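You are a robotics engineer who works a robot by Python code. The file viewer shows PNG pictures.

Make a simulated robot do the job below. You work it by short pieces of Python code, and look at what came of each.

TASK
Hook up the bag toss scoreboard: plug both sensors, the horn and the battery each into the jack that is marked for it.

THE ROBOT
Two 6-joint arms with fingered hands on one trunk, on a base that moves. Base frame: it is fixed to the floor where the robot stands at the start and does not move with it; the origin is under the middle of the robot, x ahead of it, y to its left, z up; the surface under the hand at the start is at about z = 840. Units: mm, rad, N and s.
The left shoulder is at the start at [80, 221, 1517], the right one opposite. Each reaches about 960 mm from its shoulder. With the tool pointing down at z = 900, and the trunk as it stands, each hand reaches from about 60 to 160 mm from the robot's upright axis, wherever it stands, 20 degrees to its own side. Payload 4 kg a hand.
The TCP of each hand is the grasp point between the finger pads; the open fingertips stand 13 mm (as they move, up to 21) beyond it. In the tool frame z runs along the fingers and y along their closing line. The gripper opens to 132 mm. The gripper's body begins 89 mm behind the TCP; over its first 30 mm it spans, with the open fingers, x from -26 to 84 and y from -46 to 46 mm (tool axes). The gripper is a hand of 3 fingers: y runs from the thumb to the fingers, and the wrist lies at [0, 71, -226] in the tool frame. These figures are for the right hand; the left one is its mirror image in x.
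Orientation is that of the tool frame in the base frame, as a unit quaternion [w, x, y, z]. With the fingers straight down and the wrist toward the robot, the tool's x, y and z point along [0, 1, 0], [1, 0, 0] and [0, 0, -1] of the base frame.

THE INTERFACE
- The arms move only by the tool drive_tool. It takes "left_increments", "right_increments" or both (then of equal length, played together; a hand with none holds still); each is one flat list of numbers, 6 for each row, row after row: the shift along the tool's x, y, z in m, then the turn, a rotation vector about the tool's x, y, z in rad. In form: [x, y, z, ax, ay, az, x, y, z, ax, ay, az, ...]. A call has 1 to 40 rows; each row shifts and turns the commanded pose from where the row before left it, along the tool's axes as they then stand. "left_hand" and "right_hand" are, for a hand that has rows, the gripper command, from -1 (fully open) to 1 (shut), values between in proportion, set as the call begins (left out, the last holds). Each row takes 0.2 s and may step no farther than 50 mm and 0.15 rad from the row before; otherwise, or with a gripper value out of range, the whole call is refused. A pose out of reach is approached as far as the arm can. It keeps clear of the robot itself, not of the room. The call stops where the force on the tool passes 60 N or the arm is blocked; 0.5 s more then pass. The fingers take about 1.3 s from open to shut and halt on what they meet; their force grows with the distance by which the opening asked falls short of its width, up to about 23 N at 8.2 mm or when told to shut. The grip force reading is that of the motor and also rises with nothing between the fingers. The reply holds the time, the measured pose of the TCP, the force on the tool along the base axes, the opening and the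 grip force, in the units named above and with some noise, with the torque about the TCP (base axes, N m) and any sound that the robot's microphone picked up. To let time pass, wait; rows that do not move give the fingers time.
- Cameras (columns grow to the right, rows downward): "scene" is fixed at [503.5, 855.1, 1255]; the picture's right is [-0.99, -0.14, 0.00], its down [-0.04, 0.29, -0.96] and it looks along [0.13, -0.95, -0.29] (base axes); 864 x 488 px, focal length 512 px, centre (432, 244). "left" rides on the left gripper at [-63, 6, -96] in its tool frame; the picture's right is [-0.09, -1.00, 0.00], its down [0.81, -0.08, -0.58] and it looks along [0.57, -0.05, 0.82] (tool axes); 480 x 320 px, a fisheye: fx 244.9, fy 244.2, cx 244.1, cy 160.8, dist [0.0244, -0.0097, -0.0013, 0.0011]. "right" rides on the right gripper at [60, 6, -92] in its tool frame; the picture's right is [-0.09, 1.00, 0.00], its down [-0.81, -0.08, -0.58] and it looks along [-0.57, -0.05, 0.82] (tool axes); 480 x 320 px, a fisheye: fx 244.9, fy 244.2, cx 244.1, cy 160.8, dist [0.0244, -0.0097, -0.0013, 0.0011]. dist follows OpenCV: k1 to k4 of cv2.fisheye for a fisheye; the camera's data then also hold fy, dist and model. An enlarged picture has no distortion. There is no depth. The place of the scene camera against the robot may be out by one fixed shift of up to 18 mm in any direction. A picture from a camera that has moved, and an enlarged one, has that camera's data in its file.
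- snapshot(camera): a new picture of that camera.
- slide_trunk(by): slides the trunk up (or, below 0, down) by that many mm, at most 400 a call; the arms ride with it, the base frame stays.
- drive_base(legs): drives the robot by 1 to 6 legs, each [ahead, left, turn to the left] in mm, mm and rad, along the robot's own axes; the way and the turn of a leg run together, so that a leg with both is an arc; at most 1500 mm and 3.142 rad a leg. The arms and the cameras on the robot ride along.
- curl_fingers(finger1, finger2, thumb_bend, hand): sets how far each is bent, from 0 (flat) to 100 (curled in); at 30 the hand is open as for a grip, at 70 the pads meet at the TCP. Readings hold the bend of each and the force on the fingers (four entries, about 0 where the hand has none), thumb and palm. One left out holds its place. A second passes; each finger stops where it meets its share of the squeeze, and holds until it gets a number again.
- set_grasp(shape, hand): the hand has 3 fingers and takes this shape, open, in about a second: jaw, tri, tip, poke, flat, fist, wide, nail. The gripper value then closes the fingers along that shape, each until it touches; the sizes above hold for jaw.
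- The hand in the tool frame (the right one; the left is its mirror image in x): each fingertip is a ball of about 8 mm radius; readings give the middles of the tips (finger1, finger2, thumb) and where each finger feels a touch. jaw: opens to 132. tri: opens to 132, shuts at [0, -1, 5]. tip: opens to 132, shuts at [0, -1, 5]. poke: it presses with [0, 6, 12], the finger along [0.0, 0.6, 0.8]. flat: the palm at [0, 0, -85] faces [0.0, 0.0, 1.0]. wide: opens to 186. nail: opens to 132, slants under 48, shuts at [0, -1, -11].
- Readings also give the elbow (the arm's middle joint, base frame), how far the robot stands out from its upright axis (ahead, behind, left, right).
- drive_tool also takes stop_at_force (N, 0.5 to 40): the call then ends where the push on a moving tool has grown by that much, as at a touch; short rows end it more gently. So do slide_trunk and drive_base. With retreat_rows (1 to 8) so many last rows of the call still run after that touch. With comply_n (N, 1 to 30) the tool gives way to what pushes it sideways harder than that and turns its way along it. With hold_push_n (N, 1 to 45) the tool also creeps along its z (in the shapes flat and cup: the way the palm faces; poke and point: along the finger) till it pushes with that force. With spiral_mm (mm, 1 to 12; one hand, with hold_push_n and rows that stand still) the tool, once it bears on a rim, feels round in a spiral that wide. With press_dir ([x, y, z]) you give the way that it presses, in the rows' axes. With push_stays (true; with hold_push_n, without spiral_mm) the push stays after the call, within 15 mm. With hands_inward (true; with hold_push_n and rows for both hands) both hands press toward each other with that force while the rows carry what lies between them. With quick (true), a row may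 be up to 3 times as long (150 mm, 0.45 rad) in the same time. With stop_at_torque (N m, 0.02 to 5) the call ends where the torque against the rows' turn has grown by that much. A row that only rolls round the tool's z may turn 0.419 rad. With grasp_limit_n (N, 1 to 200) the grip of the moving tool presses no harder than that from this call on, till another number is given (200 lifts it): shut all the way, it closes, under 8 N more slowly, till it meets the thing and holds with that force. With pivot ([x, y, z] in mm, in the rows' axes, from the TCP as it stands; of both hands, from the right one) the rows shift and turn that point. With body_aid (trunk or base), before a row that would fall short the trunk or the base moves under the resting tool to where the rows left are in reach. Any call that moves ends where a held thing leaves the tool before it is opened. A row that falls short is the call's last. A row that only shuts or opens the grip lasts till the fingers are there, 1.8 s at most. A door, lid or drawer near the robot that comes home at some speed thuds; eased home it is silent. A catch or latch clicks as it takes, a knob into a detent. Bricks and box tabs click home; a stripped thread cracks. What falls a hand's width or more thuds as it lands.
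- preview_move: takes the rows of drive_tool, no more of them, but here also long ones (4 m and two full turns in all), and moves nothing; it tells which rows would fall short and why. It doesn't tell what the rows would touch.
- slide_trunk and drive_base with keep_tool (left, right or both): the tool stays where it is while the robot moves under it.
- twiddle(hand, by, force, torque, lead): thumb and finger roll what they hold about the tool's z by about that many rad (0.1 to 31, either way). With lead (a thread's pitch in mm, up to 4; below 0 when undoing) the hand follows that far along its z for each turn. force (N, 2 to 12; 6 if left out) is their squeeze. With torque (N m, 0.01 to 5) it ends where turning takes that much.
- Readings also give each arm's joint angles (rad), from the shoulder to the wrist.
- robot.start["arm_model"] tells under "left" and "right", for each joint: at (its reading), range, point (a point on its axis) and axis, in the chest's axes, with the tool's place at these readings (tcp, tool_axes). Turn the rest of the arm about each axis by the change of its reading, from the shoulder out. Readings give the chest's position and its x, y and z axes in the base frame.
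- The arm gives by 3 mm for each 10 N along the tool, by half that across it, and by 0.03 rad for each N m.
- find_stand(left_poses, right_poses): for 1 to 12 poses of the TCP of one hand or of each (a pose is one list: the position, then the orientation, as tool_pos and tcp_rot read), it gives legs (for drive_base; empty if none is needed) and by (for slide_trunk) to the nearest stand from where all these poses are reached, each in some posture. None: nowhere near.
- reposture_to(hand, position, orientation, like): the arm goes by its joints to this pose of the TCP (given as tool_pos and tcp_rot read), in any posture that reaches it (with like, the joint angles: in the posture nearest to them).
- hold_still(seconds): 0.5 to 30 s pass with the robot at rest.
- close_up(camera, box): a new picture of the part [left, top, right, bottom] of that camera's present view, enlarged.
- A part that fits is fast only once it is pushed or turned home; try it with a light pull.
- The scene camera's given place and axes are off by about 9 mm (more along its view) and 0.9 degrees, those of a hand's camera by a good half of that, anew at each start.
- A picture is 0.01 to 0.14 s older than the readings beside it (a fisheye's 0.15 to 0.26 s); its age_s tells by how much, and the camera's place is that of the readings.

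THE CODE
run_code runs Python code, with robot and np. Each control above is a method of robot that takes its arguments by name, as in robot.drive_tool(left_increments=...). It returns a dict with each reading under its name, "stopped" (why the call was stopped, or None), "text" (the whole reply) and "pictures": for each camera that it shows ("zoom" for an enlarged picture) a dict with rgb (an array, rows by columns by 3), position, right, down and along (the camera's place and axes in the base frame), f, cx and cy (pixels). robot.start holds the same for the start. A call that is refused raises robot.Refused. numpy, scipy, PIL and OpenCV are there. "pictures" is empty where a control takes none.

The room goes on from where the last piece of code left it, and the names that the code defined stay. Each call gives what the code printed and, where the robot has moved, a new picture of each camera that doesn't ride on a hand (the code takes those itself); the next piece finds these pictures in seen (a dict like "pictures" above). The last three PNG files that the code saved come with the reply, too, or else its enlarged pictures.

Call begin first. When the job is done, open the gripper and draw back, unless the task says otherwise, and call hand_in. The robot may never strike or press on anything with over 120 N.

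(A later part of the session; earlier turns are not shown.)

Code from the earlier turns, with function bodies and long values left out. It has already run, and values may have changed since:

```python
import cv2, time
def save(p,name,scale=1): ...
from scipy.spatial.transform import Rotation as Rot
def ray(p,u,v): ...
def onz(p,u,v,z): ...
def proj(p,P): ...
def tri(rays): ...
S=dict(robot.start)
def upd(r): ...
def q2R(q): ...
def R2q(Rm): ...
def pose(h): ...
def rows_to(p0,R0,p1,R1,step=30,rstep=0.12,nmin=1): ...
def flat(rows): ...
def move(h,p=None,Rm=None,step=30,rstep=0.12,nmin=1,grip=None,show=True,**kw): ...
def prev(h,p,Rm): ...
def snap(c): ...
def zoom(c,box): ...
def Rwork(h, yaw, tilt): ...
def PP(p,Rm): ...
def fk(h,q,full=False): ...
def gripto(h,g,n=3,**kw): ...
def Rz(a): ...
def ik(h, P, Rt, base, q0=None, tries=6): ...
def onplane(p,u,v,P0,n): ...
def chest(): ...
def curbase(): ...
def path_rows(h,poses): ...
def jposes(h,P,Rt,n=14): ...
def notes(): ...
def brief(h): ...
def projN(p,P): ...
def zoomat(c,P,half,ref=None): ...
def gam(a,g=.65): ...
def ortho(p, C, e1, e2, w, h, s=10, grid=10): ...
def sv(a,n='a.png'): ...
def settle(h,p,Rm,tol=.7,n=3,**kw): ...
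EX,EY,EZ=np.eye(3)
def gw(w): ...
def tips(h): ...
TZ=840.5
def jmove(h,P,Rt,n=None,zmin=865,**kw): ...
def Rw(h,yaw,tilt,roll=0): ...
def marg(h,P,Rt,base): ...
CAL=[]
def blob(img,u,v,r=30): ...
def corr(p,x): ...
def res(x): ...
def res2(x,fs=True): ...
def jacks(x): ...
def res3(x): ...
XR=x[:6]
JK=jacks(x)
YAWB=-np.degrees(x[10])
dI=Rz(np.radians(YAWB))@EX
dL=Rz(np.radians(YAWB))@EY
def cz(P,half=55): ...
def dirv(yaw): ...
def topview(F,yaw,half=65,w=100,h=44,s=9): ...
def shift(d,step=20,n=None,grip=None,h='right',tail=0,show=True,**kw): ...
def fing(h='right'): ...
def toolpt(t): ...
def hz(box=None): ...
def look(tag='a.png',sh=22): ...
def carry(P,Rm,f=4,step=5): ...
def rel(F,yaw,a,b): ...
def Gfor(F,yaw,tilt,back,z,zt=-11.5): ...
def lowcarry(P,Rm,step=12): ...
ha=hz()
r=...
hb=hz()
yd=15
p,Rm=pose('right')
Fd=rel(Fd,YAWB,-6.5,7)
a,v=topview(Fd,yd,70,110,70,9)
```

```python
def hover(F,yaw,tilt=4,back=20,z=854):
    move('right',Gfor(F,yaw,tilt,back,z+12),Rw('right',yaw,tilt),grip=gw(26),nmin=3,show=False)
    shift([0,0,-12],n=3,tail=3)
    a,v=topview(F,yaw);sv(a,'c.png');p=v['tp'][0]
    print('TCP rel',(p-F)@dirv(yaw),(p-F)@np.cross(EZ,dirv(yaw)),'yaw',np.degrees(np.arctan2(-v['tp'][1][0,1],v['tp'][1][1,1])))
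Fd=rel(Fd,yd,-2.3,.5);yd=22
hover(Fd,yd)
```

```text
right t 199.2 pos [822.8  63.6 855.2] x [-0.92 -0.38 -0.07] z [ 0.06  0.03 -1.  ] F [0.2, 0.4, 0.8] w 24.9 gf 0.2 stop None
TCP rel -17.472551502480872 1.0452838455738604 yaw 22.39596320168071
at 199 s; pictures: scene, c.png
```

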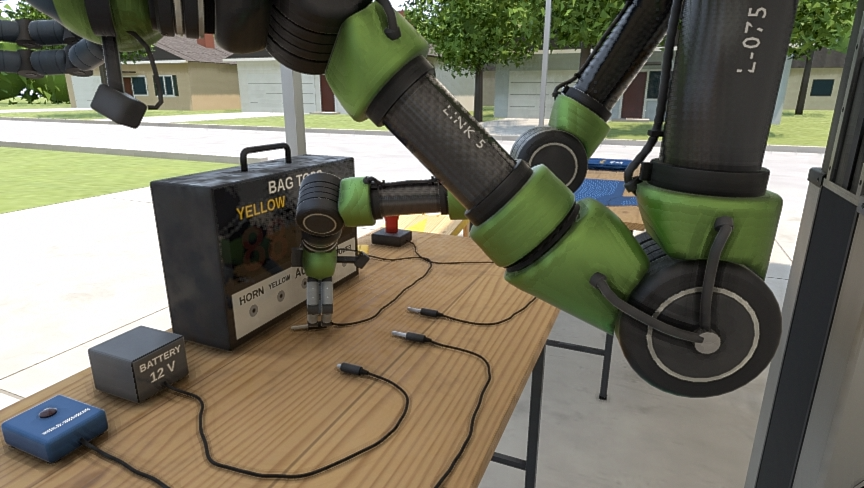

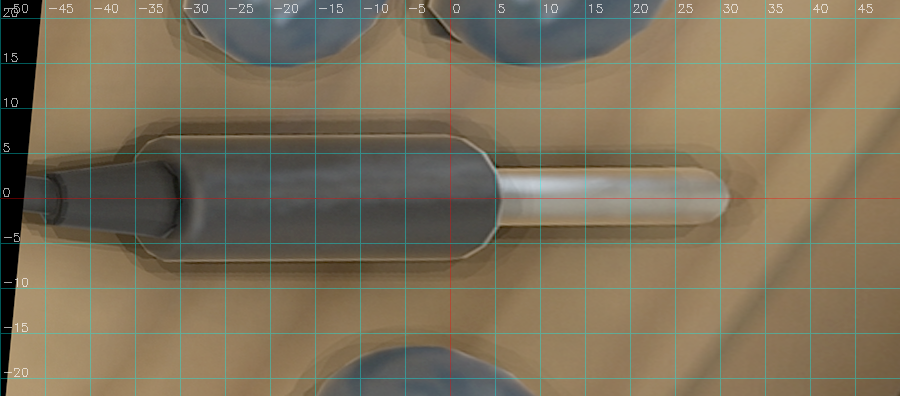

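```python
def grab(yaw,da,db,f=9):
    shift(rel(np.zeros(3),yaw,da,db)+[0,0,843.5-pose('right')[0][2]],n=3,show=False)
    shift([0,0,-9],step=.8,stop_at_force=2.5)
    gripto('right',1,4,grasp_limit_n=f,hold_push_n=3);brief('right');fing()
    return hz()
def T_(z_):
    # camera of a hand picture, in the tool frame
    p,Rm=z_['tp'];q=dict(z_);q['position']=Rm.T@(z_['position']-p)
    for k in('right','down','along'):q[k]=Rm.T@z_[k]
    return q
def panelview(k,v=None,w=50,h=60,s=12,off=0):
    v=v or hz();return ortho(v,JK[k]-dI*off,-dL,EZ,w,h,s,grid=5),v
g0=grab(yd,-1.5,-.3)
Rg=Rw('right',yd,4)
tipT=Rg.T@(dirv(yd)*49.2+EZ*9.0+np.cross(EZ,dirv(yd))*-.6);print('tipT',tipT,proj(T_(g0),tipT))
shift([0,0,12],step=4)
Ri=Rw('right',YAWB,4.5)
def goal(k,gap,Ri,tipT):return JK[k]-dI*gap-Ri@tipT
r=move('right',goal(3,16,Ri,tipT),Ri,rstep=.1)
if not r['stopped']:
    upd(robot.hold_still(seconds=.5));move('right',goal(3,6,Ri,tipT),Ri,nmin=2);upd(robot.hold_still(seconds=.5))
fing();g1=hz()
def mark(z_,pts,col=(255,0,0)):
    im=gam(z_['rgb']).copy()
    for t in pts:
        u,v=proj(T_(z_),t);cv2.drawMarker(im,(int(u),int(v)),col,cv2.MARKER_CROSS,12,1)
    return im
sv(cv2.resize(np.hstack([mark(g0,[tipT]),mark(g1,[tipT,tipT+Ri.T@dI*6])]),None,fx=1.8,fy=1.8,interpolation=cv2.INTER_CUBIC))
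```

```text
right t 202.3 pos [819.6  62.8 839.9] x [-0.92 -0.38 -0.07] z [ 0.06  0.03 -1.  ] F [-0.4, 0.3, 0.8] w 25.0 gf 0.0 stop stopped in row 8 (right hand): the force on the tool changed by as much as was asked; the commanded pose now lies on the row's line, as far along as the tool got
   >> stopped in row 8 (right hand): the force on the tool changed by as much as was asked; the commanded pose now lies on the row's line, as far along as the tool got
right t 205.0 pos [821.3  62.9 837.9] x [-0.92 -0.38 -0.07] z [ 0.06  0.03 -1.  ] F [-1.7, -0.6, 3.5] w 9.6 gf 9.1 stop None
  tips [[12.3, 13.0, -11.6], [-12.5, 12.2, -11.2], [0.8, -12.5, -12.8]] ff [4.4, 3.6, 0.0, 0.0, 9.4, 0.1] touch [[9.2, 5.8, -10.3], [-10.8, 6.2, -9.6], [0.8, -8.1, -10.6]] meanF [-1.08, -0.14, 3.54] T [-0.01, -0.03, -0.05]
tipT [-49.71  -0.6   -5.55] [284.64 430.77]
right t 206.1 pos [820.   61.9 847.6] x [-0.92 -0.38 -0.07] z [ 0.06  0.03 -1.  ] F [0.7, 0.1, -0.4] w 9.1 gf 6.5 stop None
right t 208.0 pos [834.3  64.2 885.1] x [-0.96  0.26 -0.08] z [ 0.08 -0.02 -1.  ] F [-0.3, -0.7, -0.1] w 9.0 gf 6.2 stop None
right t 209.5 pos [842.7  61.1 881.6] x [-0.96  0.26 -0.08] z [ 0.08 -0.02 -1.  ] F [0.6, -0.4, 0.0] w 9.0 gf 6.6 stop None
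  tips [[12.3, 13.0, -11.6], [-12.5, 12.2, -11.2], [0.3, -14.7, -11.6]] ff [2.7, 2.2, 0.0, 0.1, 5.1, 0.1] touch [[9.0, 6.1, -9.3], [-11.7, 6.1, -9.2], [-0.4, -8.0, -10.3]] meanF [0.02, -0.15, 0.03] T [-0.02, -0.03, 0.02]
at 210 s; pictures: scene, a.png
```

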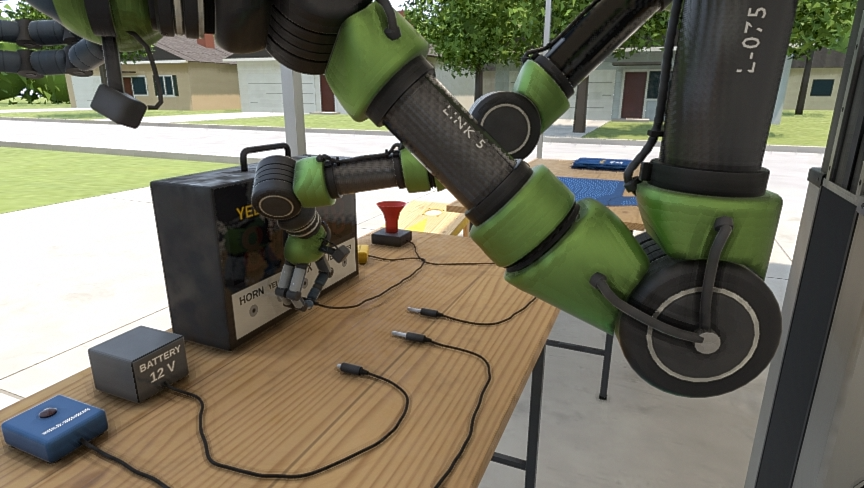

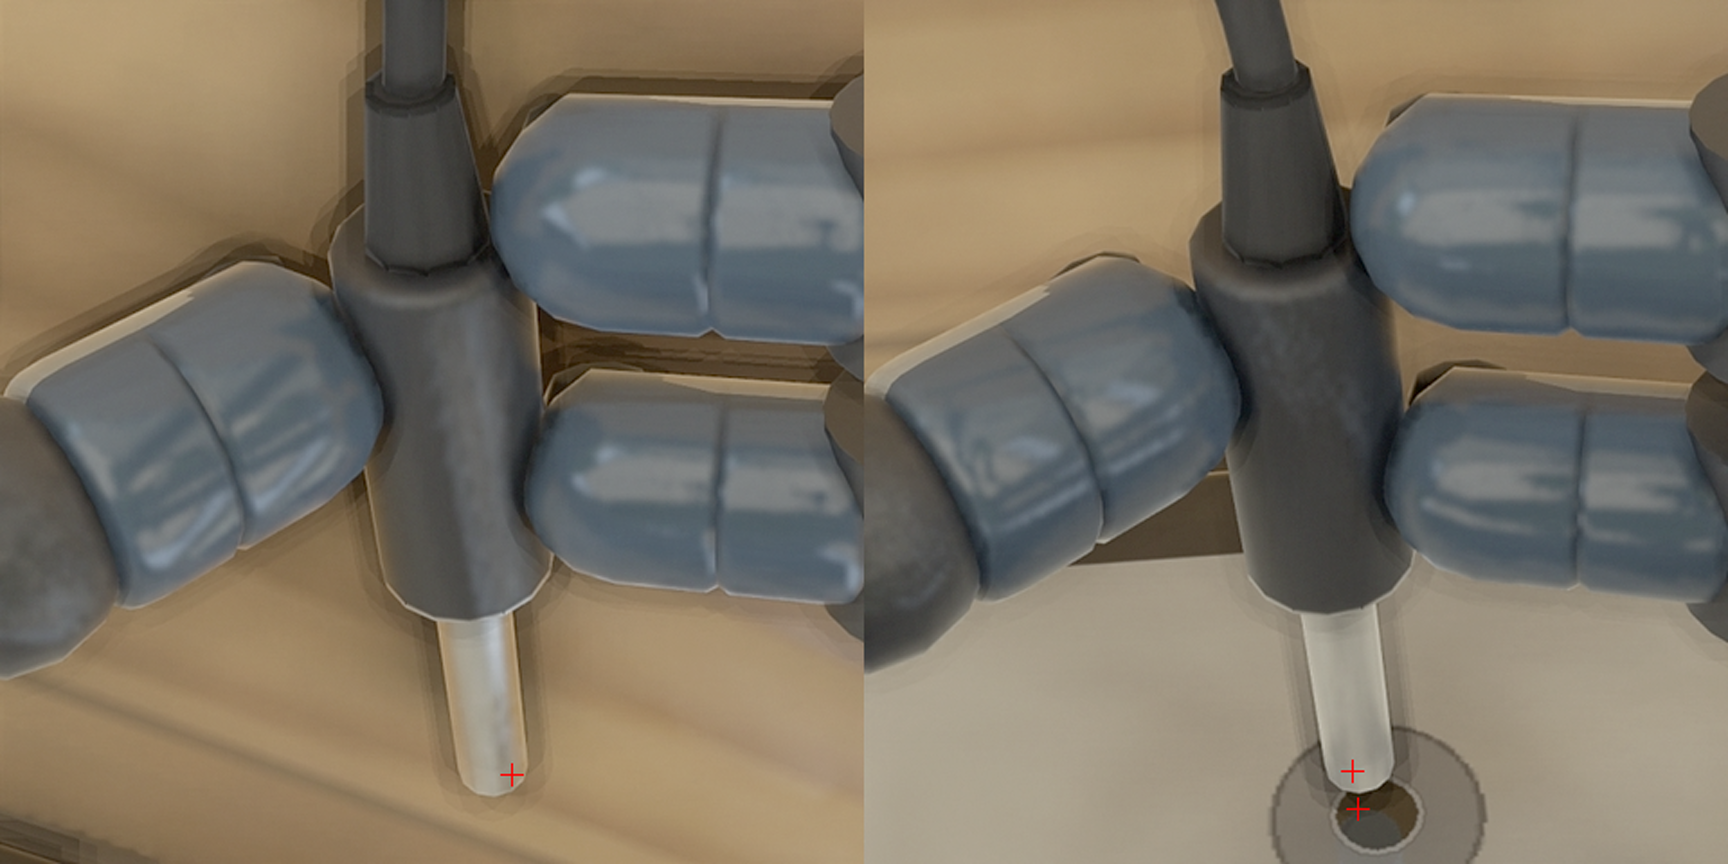

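```python
Ts=[T_(c[2]) for c in CAL]
CT={k:np.mean([t[k] for t in Ts],0) for k in('position','right','down','along')};print(CT)
def TC(z_):
    q=dict(z_);q.update(CT);return corr(q,XR)
def mark(z_,pts,col=(255,0,0)):
    im=gam(z_['rgb']).copy()
    for t in pts:
        u,v=proj(TC(z_),t);cv2.drawMarker(im,(int(u),int(v)),col,cv2.MARKER_CROSS,12,1)
    return im
BOX=[185,130,305,250]
shift(dL*1.1+EZ*.6+dI*2,n=1,show=False)
pA=pose('right')[0]
r=shift(dI*17,step=1.5,stop_at_force=3);fing()
print('adv',(pose('right')[0]-pA)@dI,'tip gap',(JK[3]-toolpt(tipT))@dI)
v,s_=look()
```

```text
{'position': array([ 59.63,   5.08, -92.21]), 'right': array([-0.09,  1.  ,  0.  ]), 'down': array([-0.81, -0.08, -0.57]), 'along': array([-0.57, -0.05,  0.82])}
right t 213.7 pos [856.6  59.3 880.9] x [-0.96  0.26 -0.08] z [ 0.08 -0.02 -1.  ] F [-2.1, 0.4, -0.5] w 9.5 gf 8.6 stop stopped in row 11 (right hand): the force on the tool changed by as much as was asked; the commanded pose now lies on the row's line, as far along as the tool got
   >> stopped in row 11 (right hand): the force on the tool changed by as much as was asked; the commanded pose now lies on the row's line, as far along as the tool got
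  tips [[11.4, 12.5, -11.1], [-12.5, 12.2, -11.2], [0.4, -13.0, -12.1]] ff [4.4, 3.3, 0.1, 0.0, 7.2, 0.0] touch [[8.3, 6.2, -10.6], [-10.8, 5.9, -10.6], [-0.6, -6.7, -9.9]] meanF None T [0.02, -0.02, -0.01]
adv 11.85787330434083 tip gap -7.552083634551341
at 214 s; pictures: scene, a.png
```

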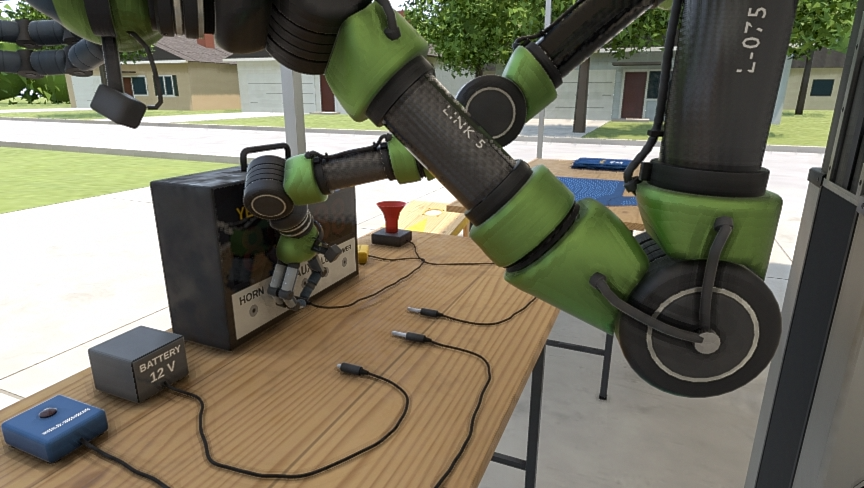

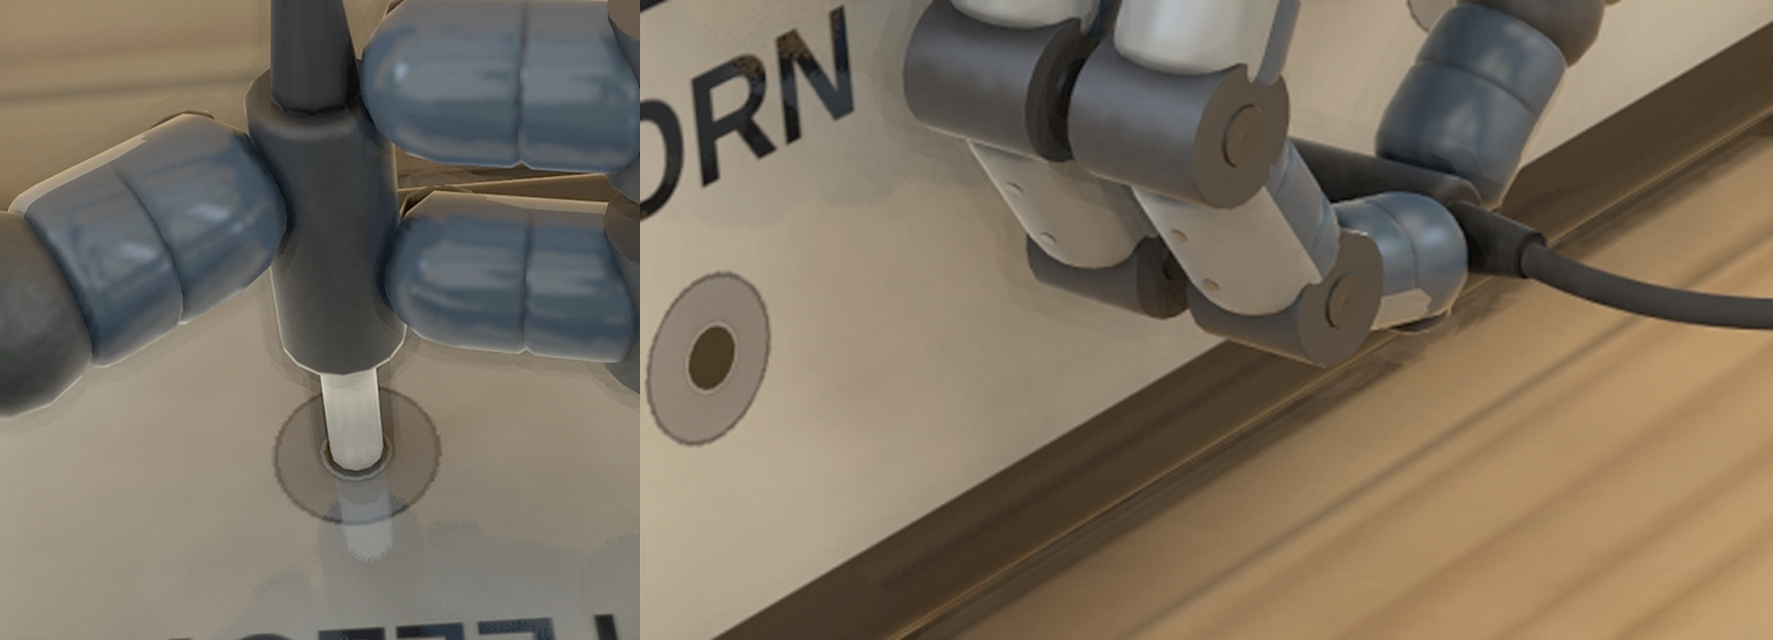

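```python
def gap(k):return (JK[k]-toolpt(tipT))@dI
r=shift(dI*8.5+EZ*.4,step=1,stop_at_force=8,grasp_limit_n=14,grip=1);upd(robot.hold_still(seconds=.6));fing();print(gap(3))
v,s_=look()
```

```text
right t 215.9 pos [859.8  59.1 881.6] x [-0.96  0.26 -0.08] z [ 0.08 -0.02 -1.  ] F [-4.8, 1.2, 1.9] w 9.8 gf 14.5 stop stopped in row 9 (right hand): the force on the tool changed by as much as was asked; the commanded pose now lies on the row's line, as far along as the tool got
   >> stopped in row 9 (right hand): the force on the tool changed by as much as was asked; the commanded pose now lies on the row's line, as far along as the tool got
  tips [[11.8, 11.2, -10.7], [-12.5, 12.2, -11.2], [0.4, -13.0, -12.1]] ff [6.6, 5.5, 0.0, 0.0, 11.6, 0.0] touch [[8.7, 6.1, -10.1], [-11.2, 6.3, -9.9], [0.7, -6.7, -10.2]] meanF [-3.47, 0.4, 1.12] T [0.03, 0.02, -0.01]
-10.569318190291318
at 217 s; pictures: scene, a.png
```

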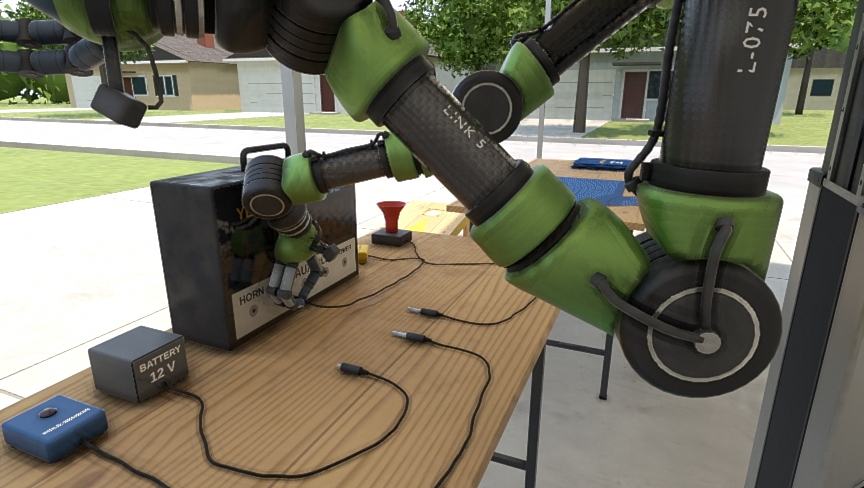

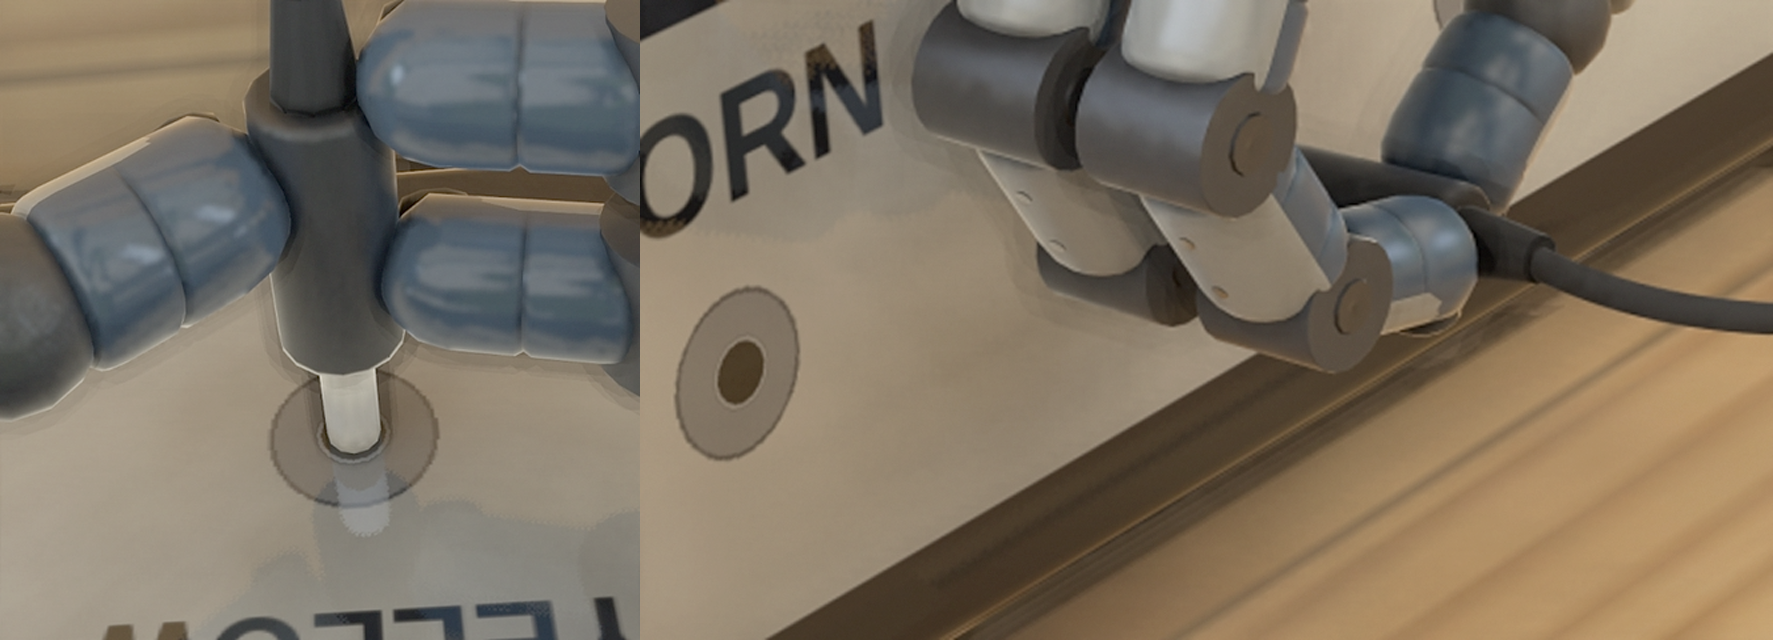

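```python
def ft(n=5,k=None):
    F=[];T=[];P=[]
    for i in range(n):
        upd(robot.hold_still(seconds=.5));F.append(S['right_mean force']);T.append(S['right_ft_torque']);P.append(toolpt(tipT))
    B=np.array([dI,dL,EZ]);F=B@np.mean(F,0);T=B@np.mean(T,0)*1000
    print('F(in,left,up)',F,'T Nmm',T.round(0),'tip rel',None if k is None else B@(np.mean(P,0)-JK[k]),'w',S['right_gripper_width'],S['right_grip_force'])
    return F,T
ft(6,3)
g2=hz([215,165,285,235]);sv(cv2.resize(mark(g2,[tipT,tipT-Ri.T@dI*10.5,tipT-Ri.T@dI*30]),None,fx=2,fy=2,interpolation=cv2.INTER_CUBIC))
```

```text
F(in,left,up) [-3.38 -0.46  1.2 ] T Nmm [  0. -33.  13.] tip rel [10.59  1.97 -0.68] w 9.6 13.8
at 220 s; pictures: scene, a.png
```

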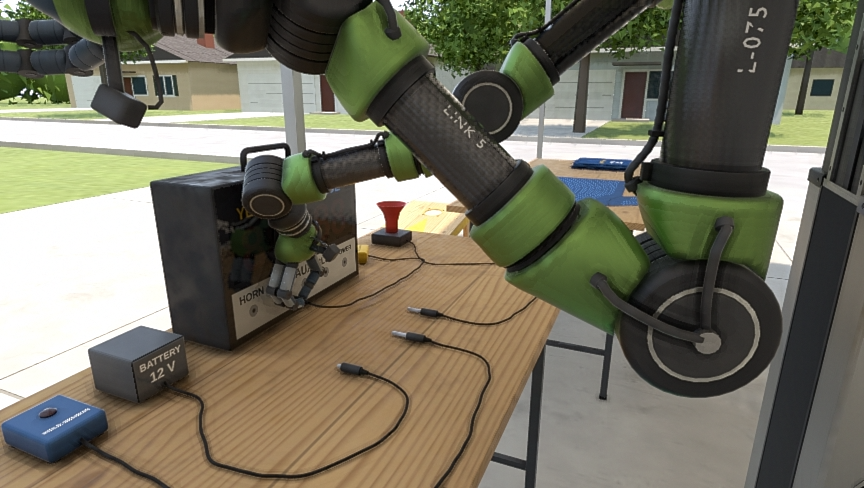

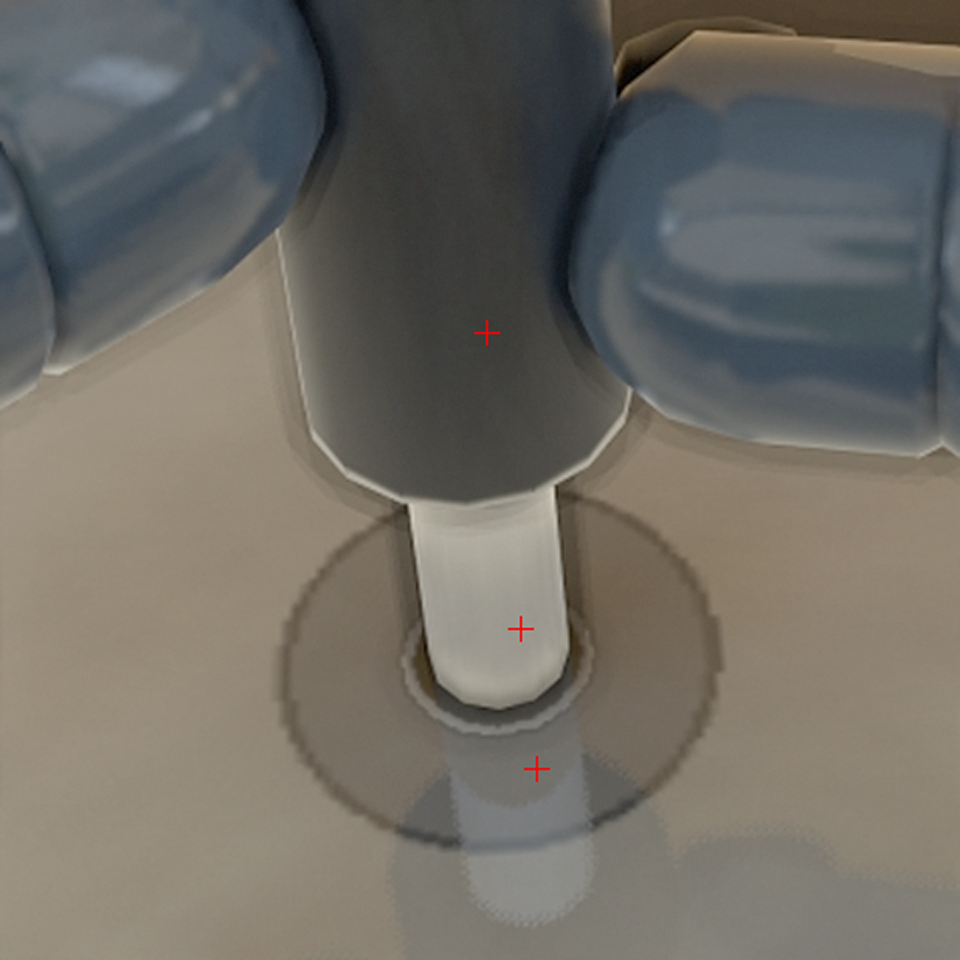

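```python
gripto('right',1,2,grasp_limit_n=20)
for i in range(3):
    r=shift(dI*2.3+EZ*(.4 if i==0 else 0),n=2,tail=2,stop_at_force=12,show=False);print(S['stopped'],S['right_force'],S.get('right_mean force'),gap(3),S['right_gripper_width'],S['right_grip_force']);notes()
    if r['stopped'] or abs(S['right_force'][0])>14:break
ft(2,3);fing()
v,s_=look()
```

```text
None [-6.9, 2.2, 2.0] [-7.11, 2.37, 1.66] -11.270690995950659 9.0 19.8
None [-6.4, 2.0, 1.3] [-6.53, 2.0, 0.82] -14.087477103820905 9.0 19.6
None [-7.7, 2.9, 2.8] [-7.23, 1.81, 1.84] -15.260083384386492 9.0 20.2
F(in,left,up) [-8.15  0.46  2.76] T Nmm [  3. -67.  50.] tip rel [15.36  1.1  -0.28] w 9.0 20.3
  tips [[11.8, 11.2, -10.7], [-11.5, 10.7, -11.8], [0.4, -13.0, -12.1]] ff [9.5, 7.6, 0.0, 0.0, 15.9, 0.0] touch [[9.7, 6.6, -10.0], [-12.0, 6.9, -10.6], [-0.8, -6.8, -11.0]] meanF [-7.91, 2.53, 2.69] T [-0.03, -0.08, 0.07]
at 224 s; pictures: scene, a.png
```

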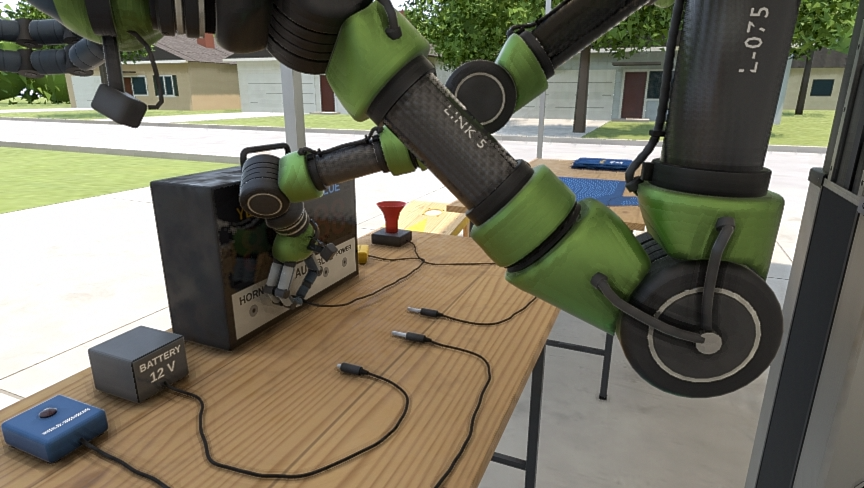

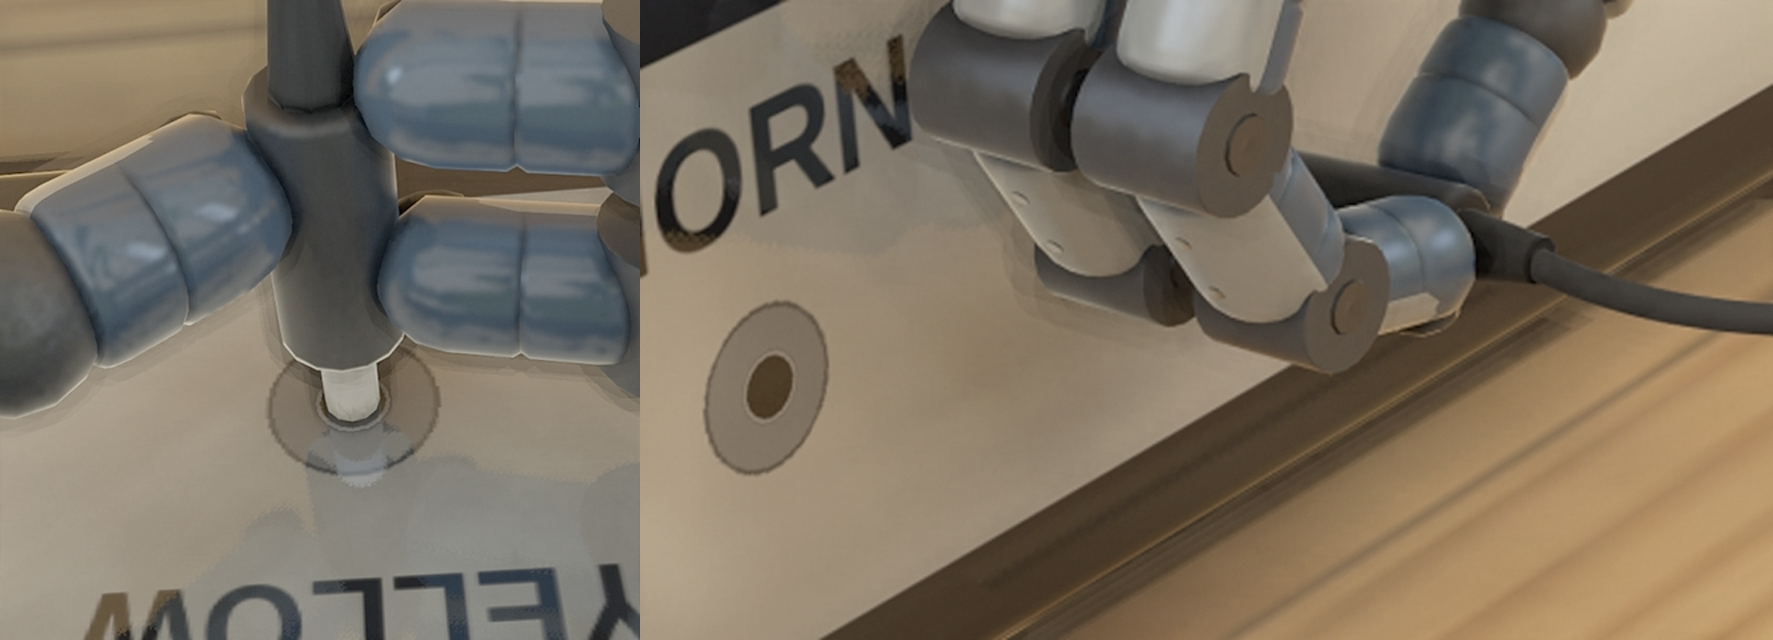

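```python
shift(-dI*1.2+EZ*.4,n=2,show=False)
gripto('right',gw(30),5)
shift(-dI*3+EZ*30,step=8)
upd(robot.set_grasp(shape='jaw',hand='right'))
gripto('right',gw(30),6)
def jview(k,v=None,half=60):
    v=v or cz(JK[k]-dI*25,half);return ortho(v,JK[k]-dI*30,dI,dL,100,44,9,grid=5),v
R2=Rw('right',YAWB,17)
P=JK[3]-dI*42+EZ*30
move('right',P,R2,nmin=4);upd(robot.hold_still(seconds=.6))
a,v=jview(3);sv(a,'c.png')
s_=zoomat('scene',JK[3]-dI*25,24);sv(gam(s_['rgb'],.8))
```

```text
right t 228.9 pos [863.4  57.4 911.6] x [-0.96  0.26 -0.08] z [ 0.08 -0.02 -1.  ] F [-0.7, 0.7, -0.4] w 30.4 gf 0.0 stop None
right t 234.3 pos [854.7  56.5 922. ] x [-0.92  0.25 -0.29] z [ 0.28 -0.08 -0.96] F [-0.5, -0.8, -0.4] w 30.4 gf 0.1 stop None
at 235 s; pictures: scene, c.png, a.png
```

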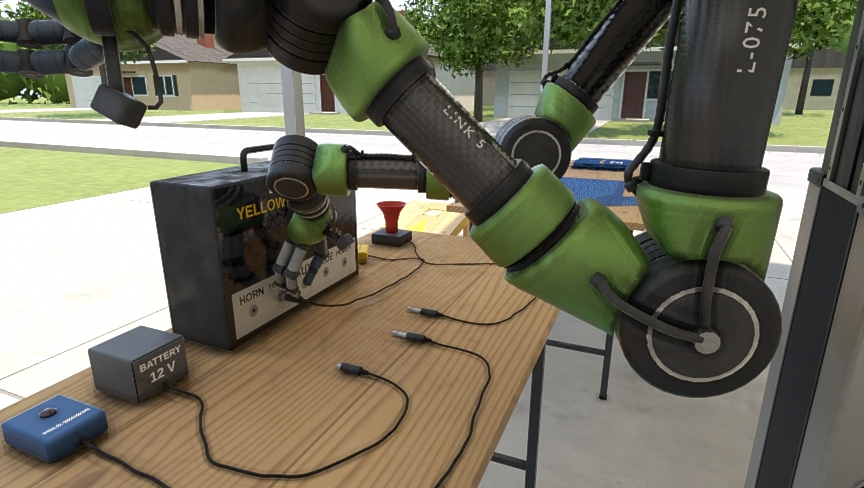

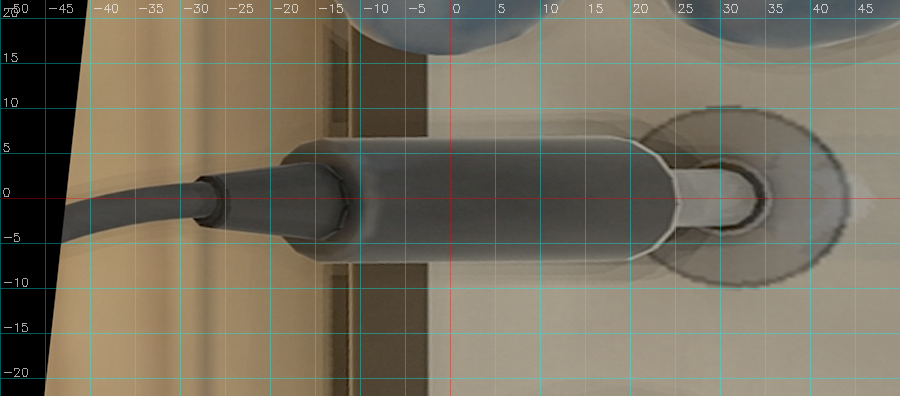

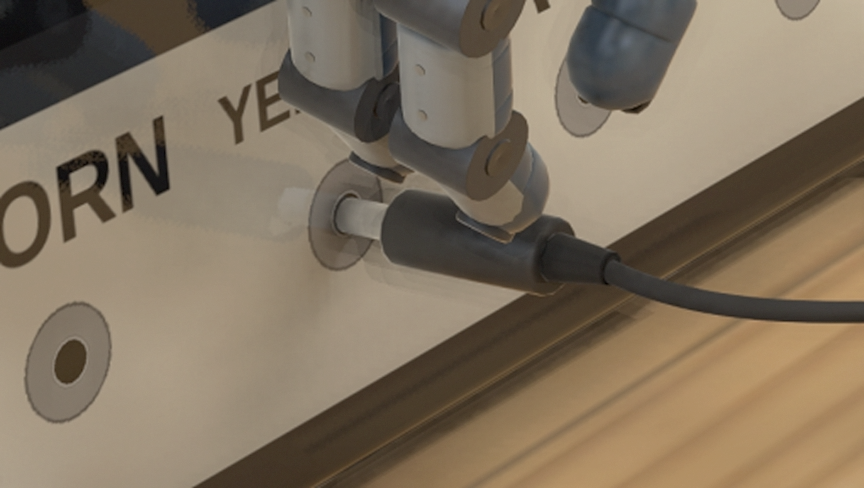

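```python
def regrip(k,exposed,lat=0,dz=0,back=21.5,Rm=None):
    Rm=R2 if Rm is None else Rm
    C=JK[k]-dI*(exposed+back)+dL*lat+EZ*dz;P=C-Rm@np.array([0,-.6,4.6])
    p=pose('right')[0];e=P-p
    move('right',P,Rm,nmin=5,show=False,grip=gw(26));upd(robot.hold_still(seconds=.6))
    a,v=jview(k);sv(a,'c.png');B=np.array([dI,dL,EZ]);print('ball centre rel',B@(toolpt([0,-.6,4.6])-JK[k]));brief('right')
regrip(3,12.0)
v,s_=look()
```

```text
ball centre rel [-34.66   0.64   0.94]
right t 236.9 pos [861.8  57.3 897.4] x [-0.92  0.26 -0.29] z [ 0.28 -0.08 -0.96] F [-0.3, 0.0, 0.4] w 24.9 gf 0.0 stop None
at 237 s; pictures: scene, c.png, a.png
```

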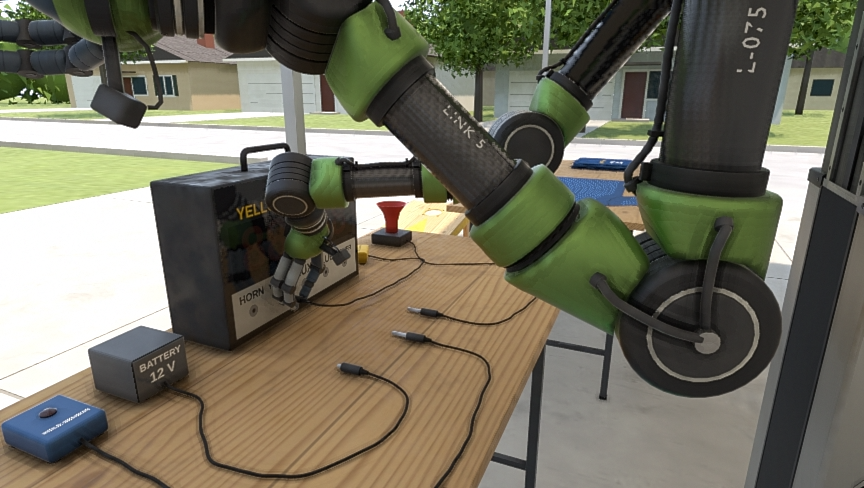

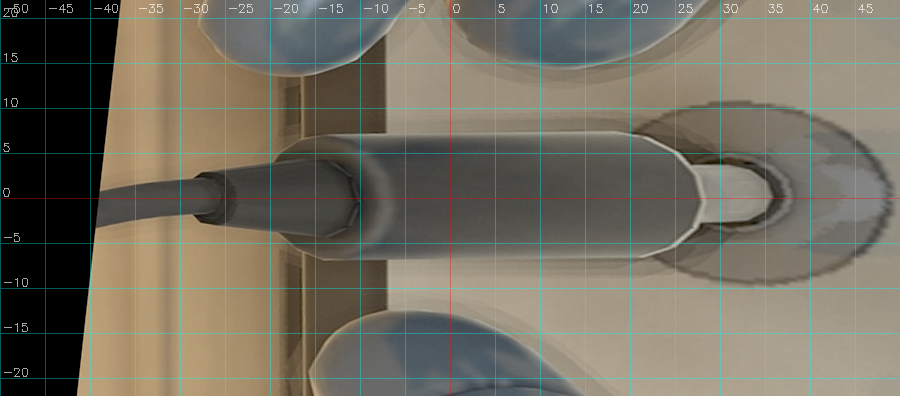

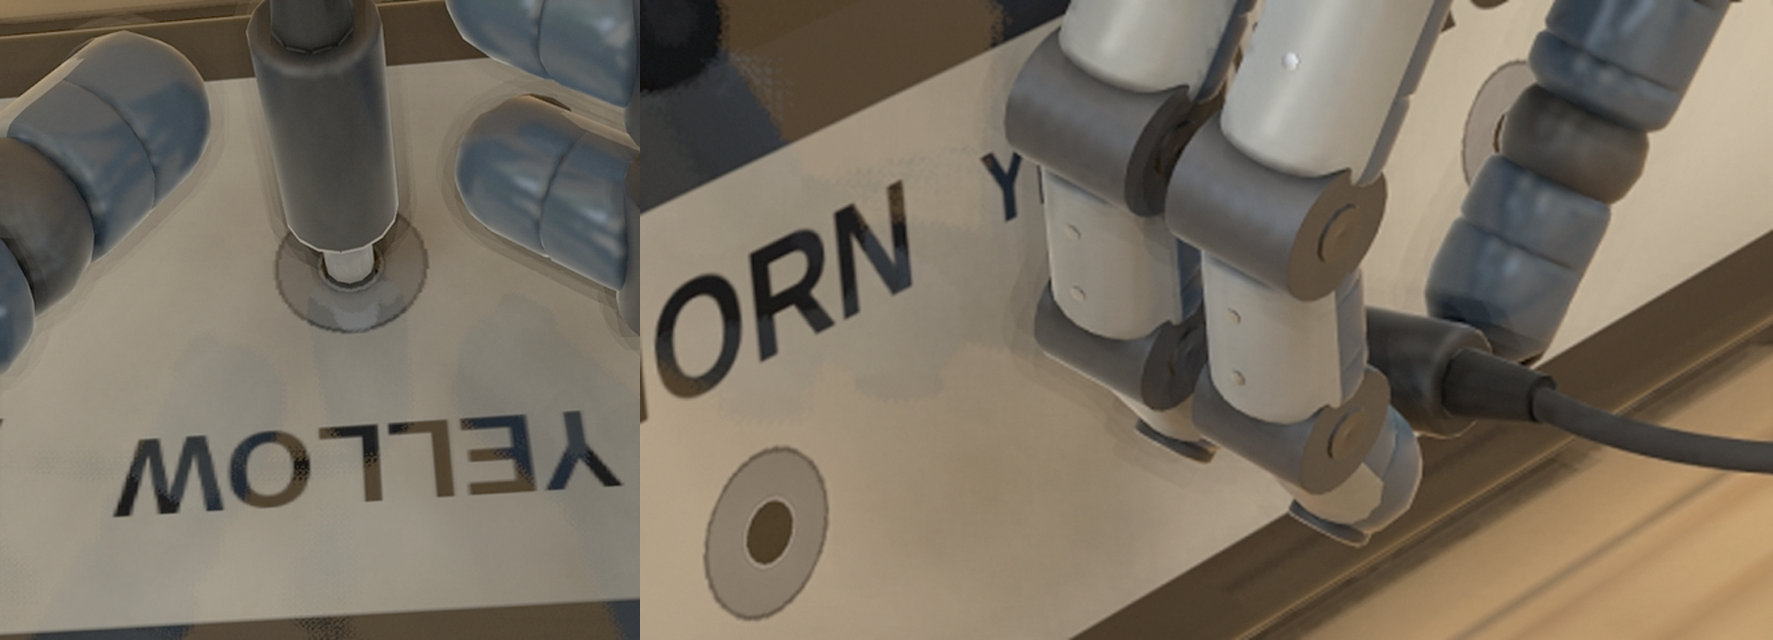

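```python
BM=np.array([dI,dL,EZ])
def pushin(k,n,step=2,fmax=16,ball=(0,-.6,4.6)):
    for i in range(n):
        F=BM@np.array(S['right_mean force']) if 'right_mean force' in S['text'] else np.zeros(3)
        c=np.clip(F[1:]*.12,-.4,.4)*(np.abs(F[1:])>1.2)
        r=shift(dI*step+dL*c[0]+EZ*c[1],n=2,tail=3,stop_at_force=12,show=False)
        if 'right_mean force' not in S['text']:notes();upd(robot.hold_still(seconds=.5))
        F=BM@np.array(S['right_mean force']);print(BM@(toolpt(ball)-JK[k]),'F',F,'T',BM@np.array(S['right_ft_torque']),S['right_gripper_width'],S['right_grip_force']);notes()
        if r['stopped'] or F[0]<-fmax:break
shift(dI*1.7-dL*.3-EZ*.7,n=2,show=False)
gripto('right',1,4,grasp_limit_n=20);upd(robot.hold_still(seconds=.5));fing()
pushin(3,6);fing()
BOX=[185,105,305,225]
v,s_=look()
```

```text
tips [[12.4, 12.7, 4.7], [-11.8, 12.2, 5.7], [0.5, -11.6, 3.4]] ff [9.8, 9.8, 0.0, 0.0, 20.9, 0.0] touch [[10.5, 7.6, 3.2], [-11.0, 7.8, 5.8], [0.2, -5.5, 4.7]] meanF [-0.59, -1.01, 0.54] T [-0.01, 0.01, -0.02]
[-31.11  -0.99   0.14] F [-4.57 -0.44  0.18] T [-0.03 -0.03  0.02] 8.5 20.0
[-30.71  -0.57  -0.76] F [-8.03 -0.39  0.45] T [-0.04  0.02  0.  ] 8.4 20.6
[-28.85  -0.58  -0.27] F [-10.02  -0.89   1.48] T [ 0.01 -0.01 -0.02] 8.4 20.1
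[-26.55   0.88  -0.77] F [-10.64  -0.35   0.45] T [0.03 0.01 0.04] 8.4 20.1
[-23.7   -0.83   0.83] F [-9.1  -0.58  0.16] T [-0.   -0.02  0.03] 8.4 20.2
[-23.11  -0.36  -0.67] F [-9.2  -0.25  0.27] T [-0.    0.01  0.  ] 8.5 19.9
  tips [[12.4, 12.7, 4.7], [-12.2, 13.6, 5.2], [0.5, -11.6, 3.4]] ff [10.4, 9.6, 0.1, 0.0, 20.1, 0.0] touch [[11.0, 6.8, 3.0], [-11.0, 6.7, 5.4], [0.8, -6.4, 3.9]] meanF [-8.94, 2.18, 0.27] T [0.0, 0.01, 0.0]
at 247 s; pictures: scene, a.png
```

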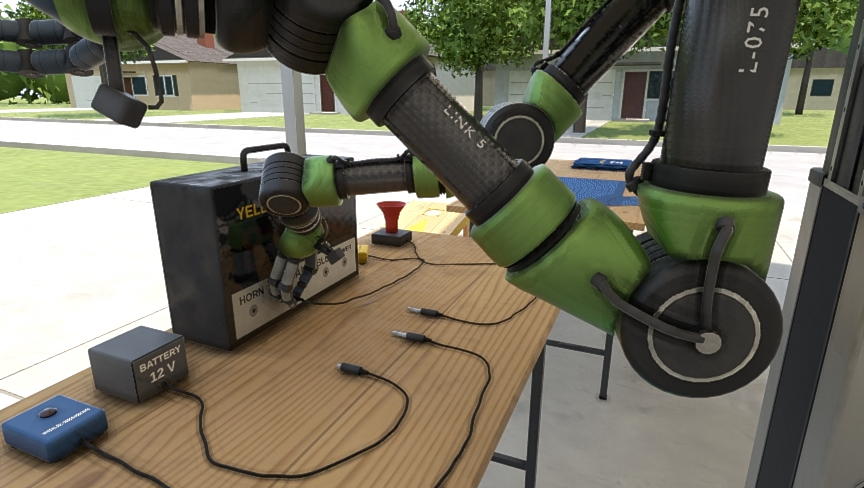

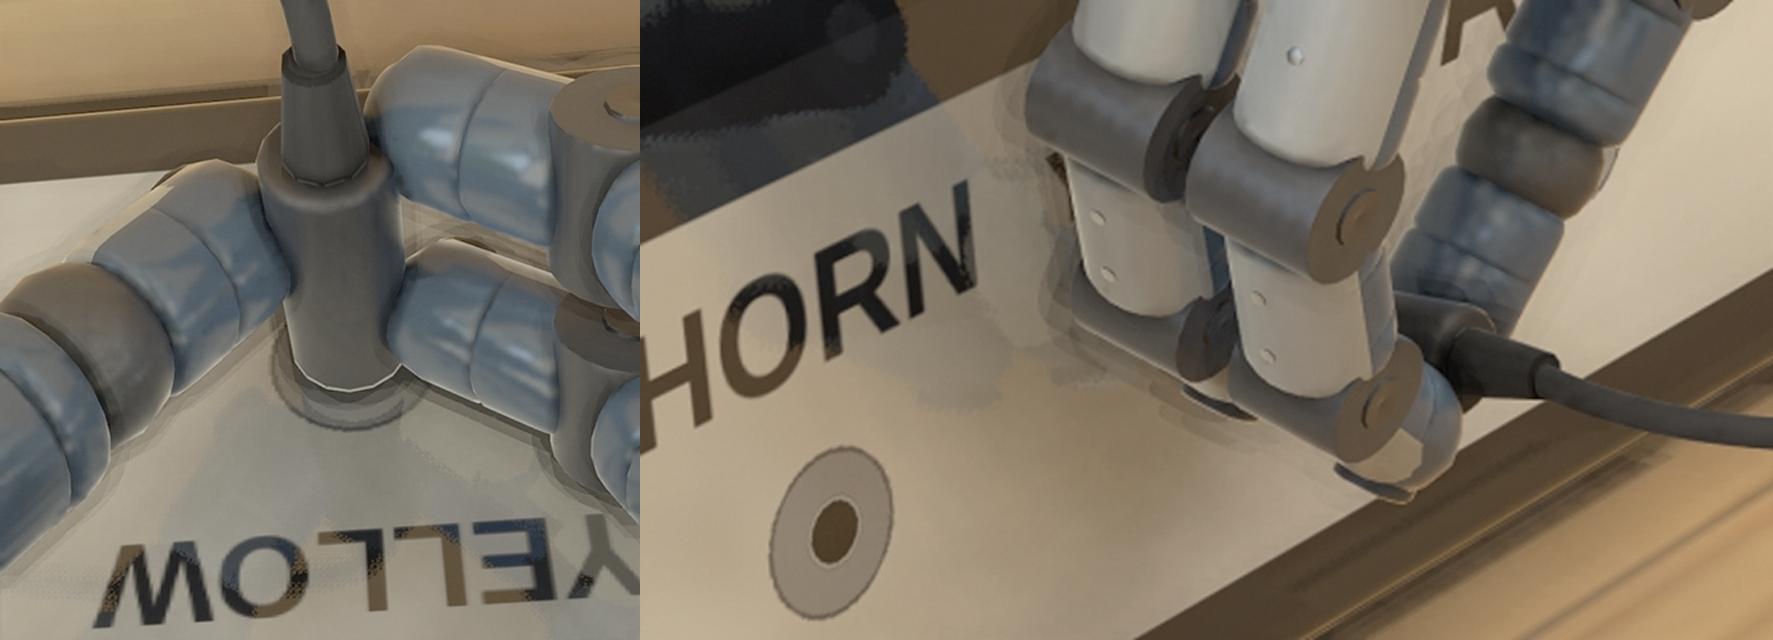

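```python
pushin(3,6,step=1.3,fmax=15.5);fing()
v,s_=look()
```

```text
[-22.38  -0.36  -0.67] F [-8.86 -1.04  1.09] T [ 0.02  0.01 -0.01] 8.5 19.9
[-19.8    0.02  -0.57] F [-9.11 -0.32  1.37] T [ 0.05 -0.02 -0.02] 8.5 20.3
   >> heard: snap
[-20.33   0.09  -1.27] F [-9.22 -1.06  0.69] T [0.01 0.   0.04] 8.5 20.4
[-19.65   0.28  -0.17] F [-8.98 -1.27  0.82] T [-0.02  0.01 -0.02] 8.6 19.8
[-19.4    0.03  -0.27] F [-13.38  -1.06   2.28] T [ 0.02 -0.05  0.04] 8.6 19.3
[-19.1    0.01  -0.38] F [-17.1    0.18   1.13] T [-0.02 -0.01  0.03] 9.1 19.9
  tips [[12.4, 12.7, 4.7], [-11.8, 11.9, 5.2], [0.5, -11.6, 3.4]] ff [11.9, 10.8, 0.0, 0.0, 21.5, 0.0] touch [[10.6, 7.1, 3.5], [-10.7, 7.2, 6.2], [0.0, -6.5, 3.6]] meanF [-16.45, 4.67, 1.13] T [-0.02, -0.01, 0.03]
at 254 s; pictures: scene, a.png
```

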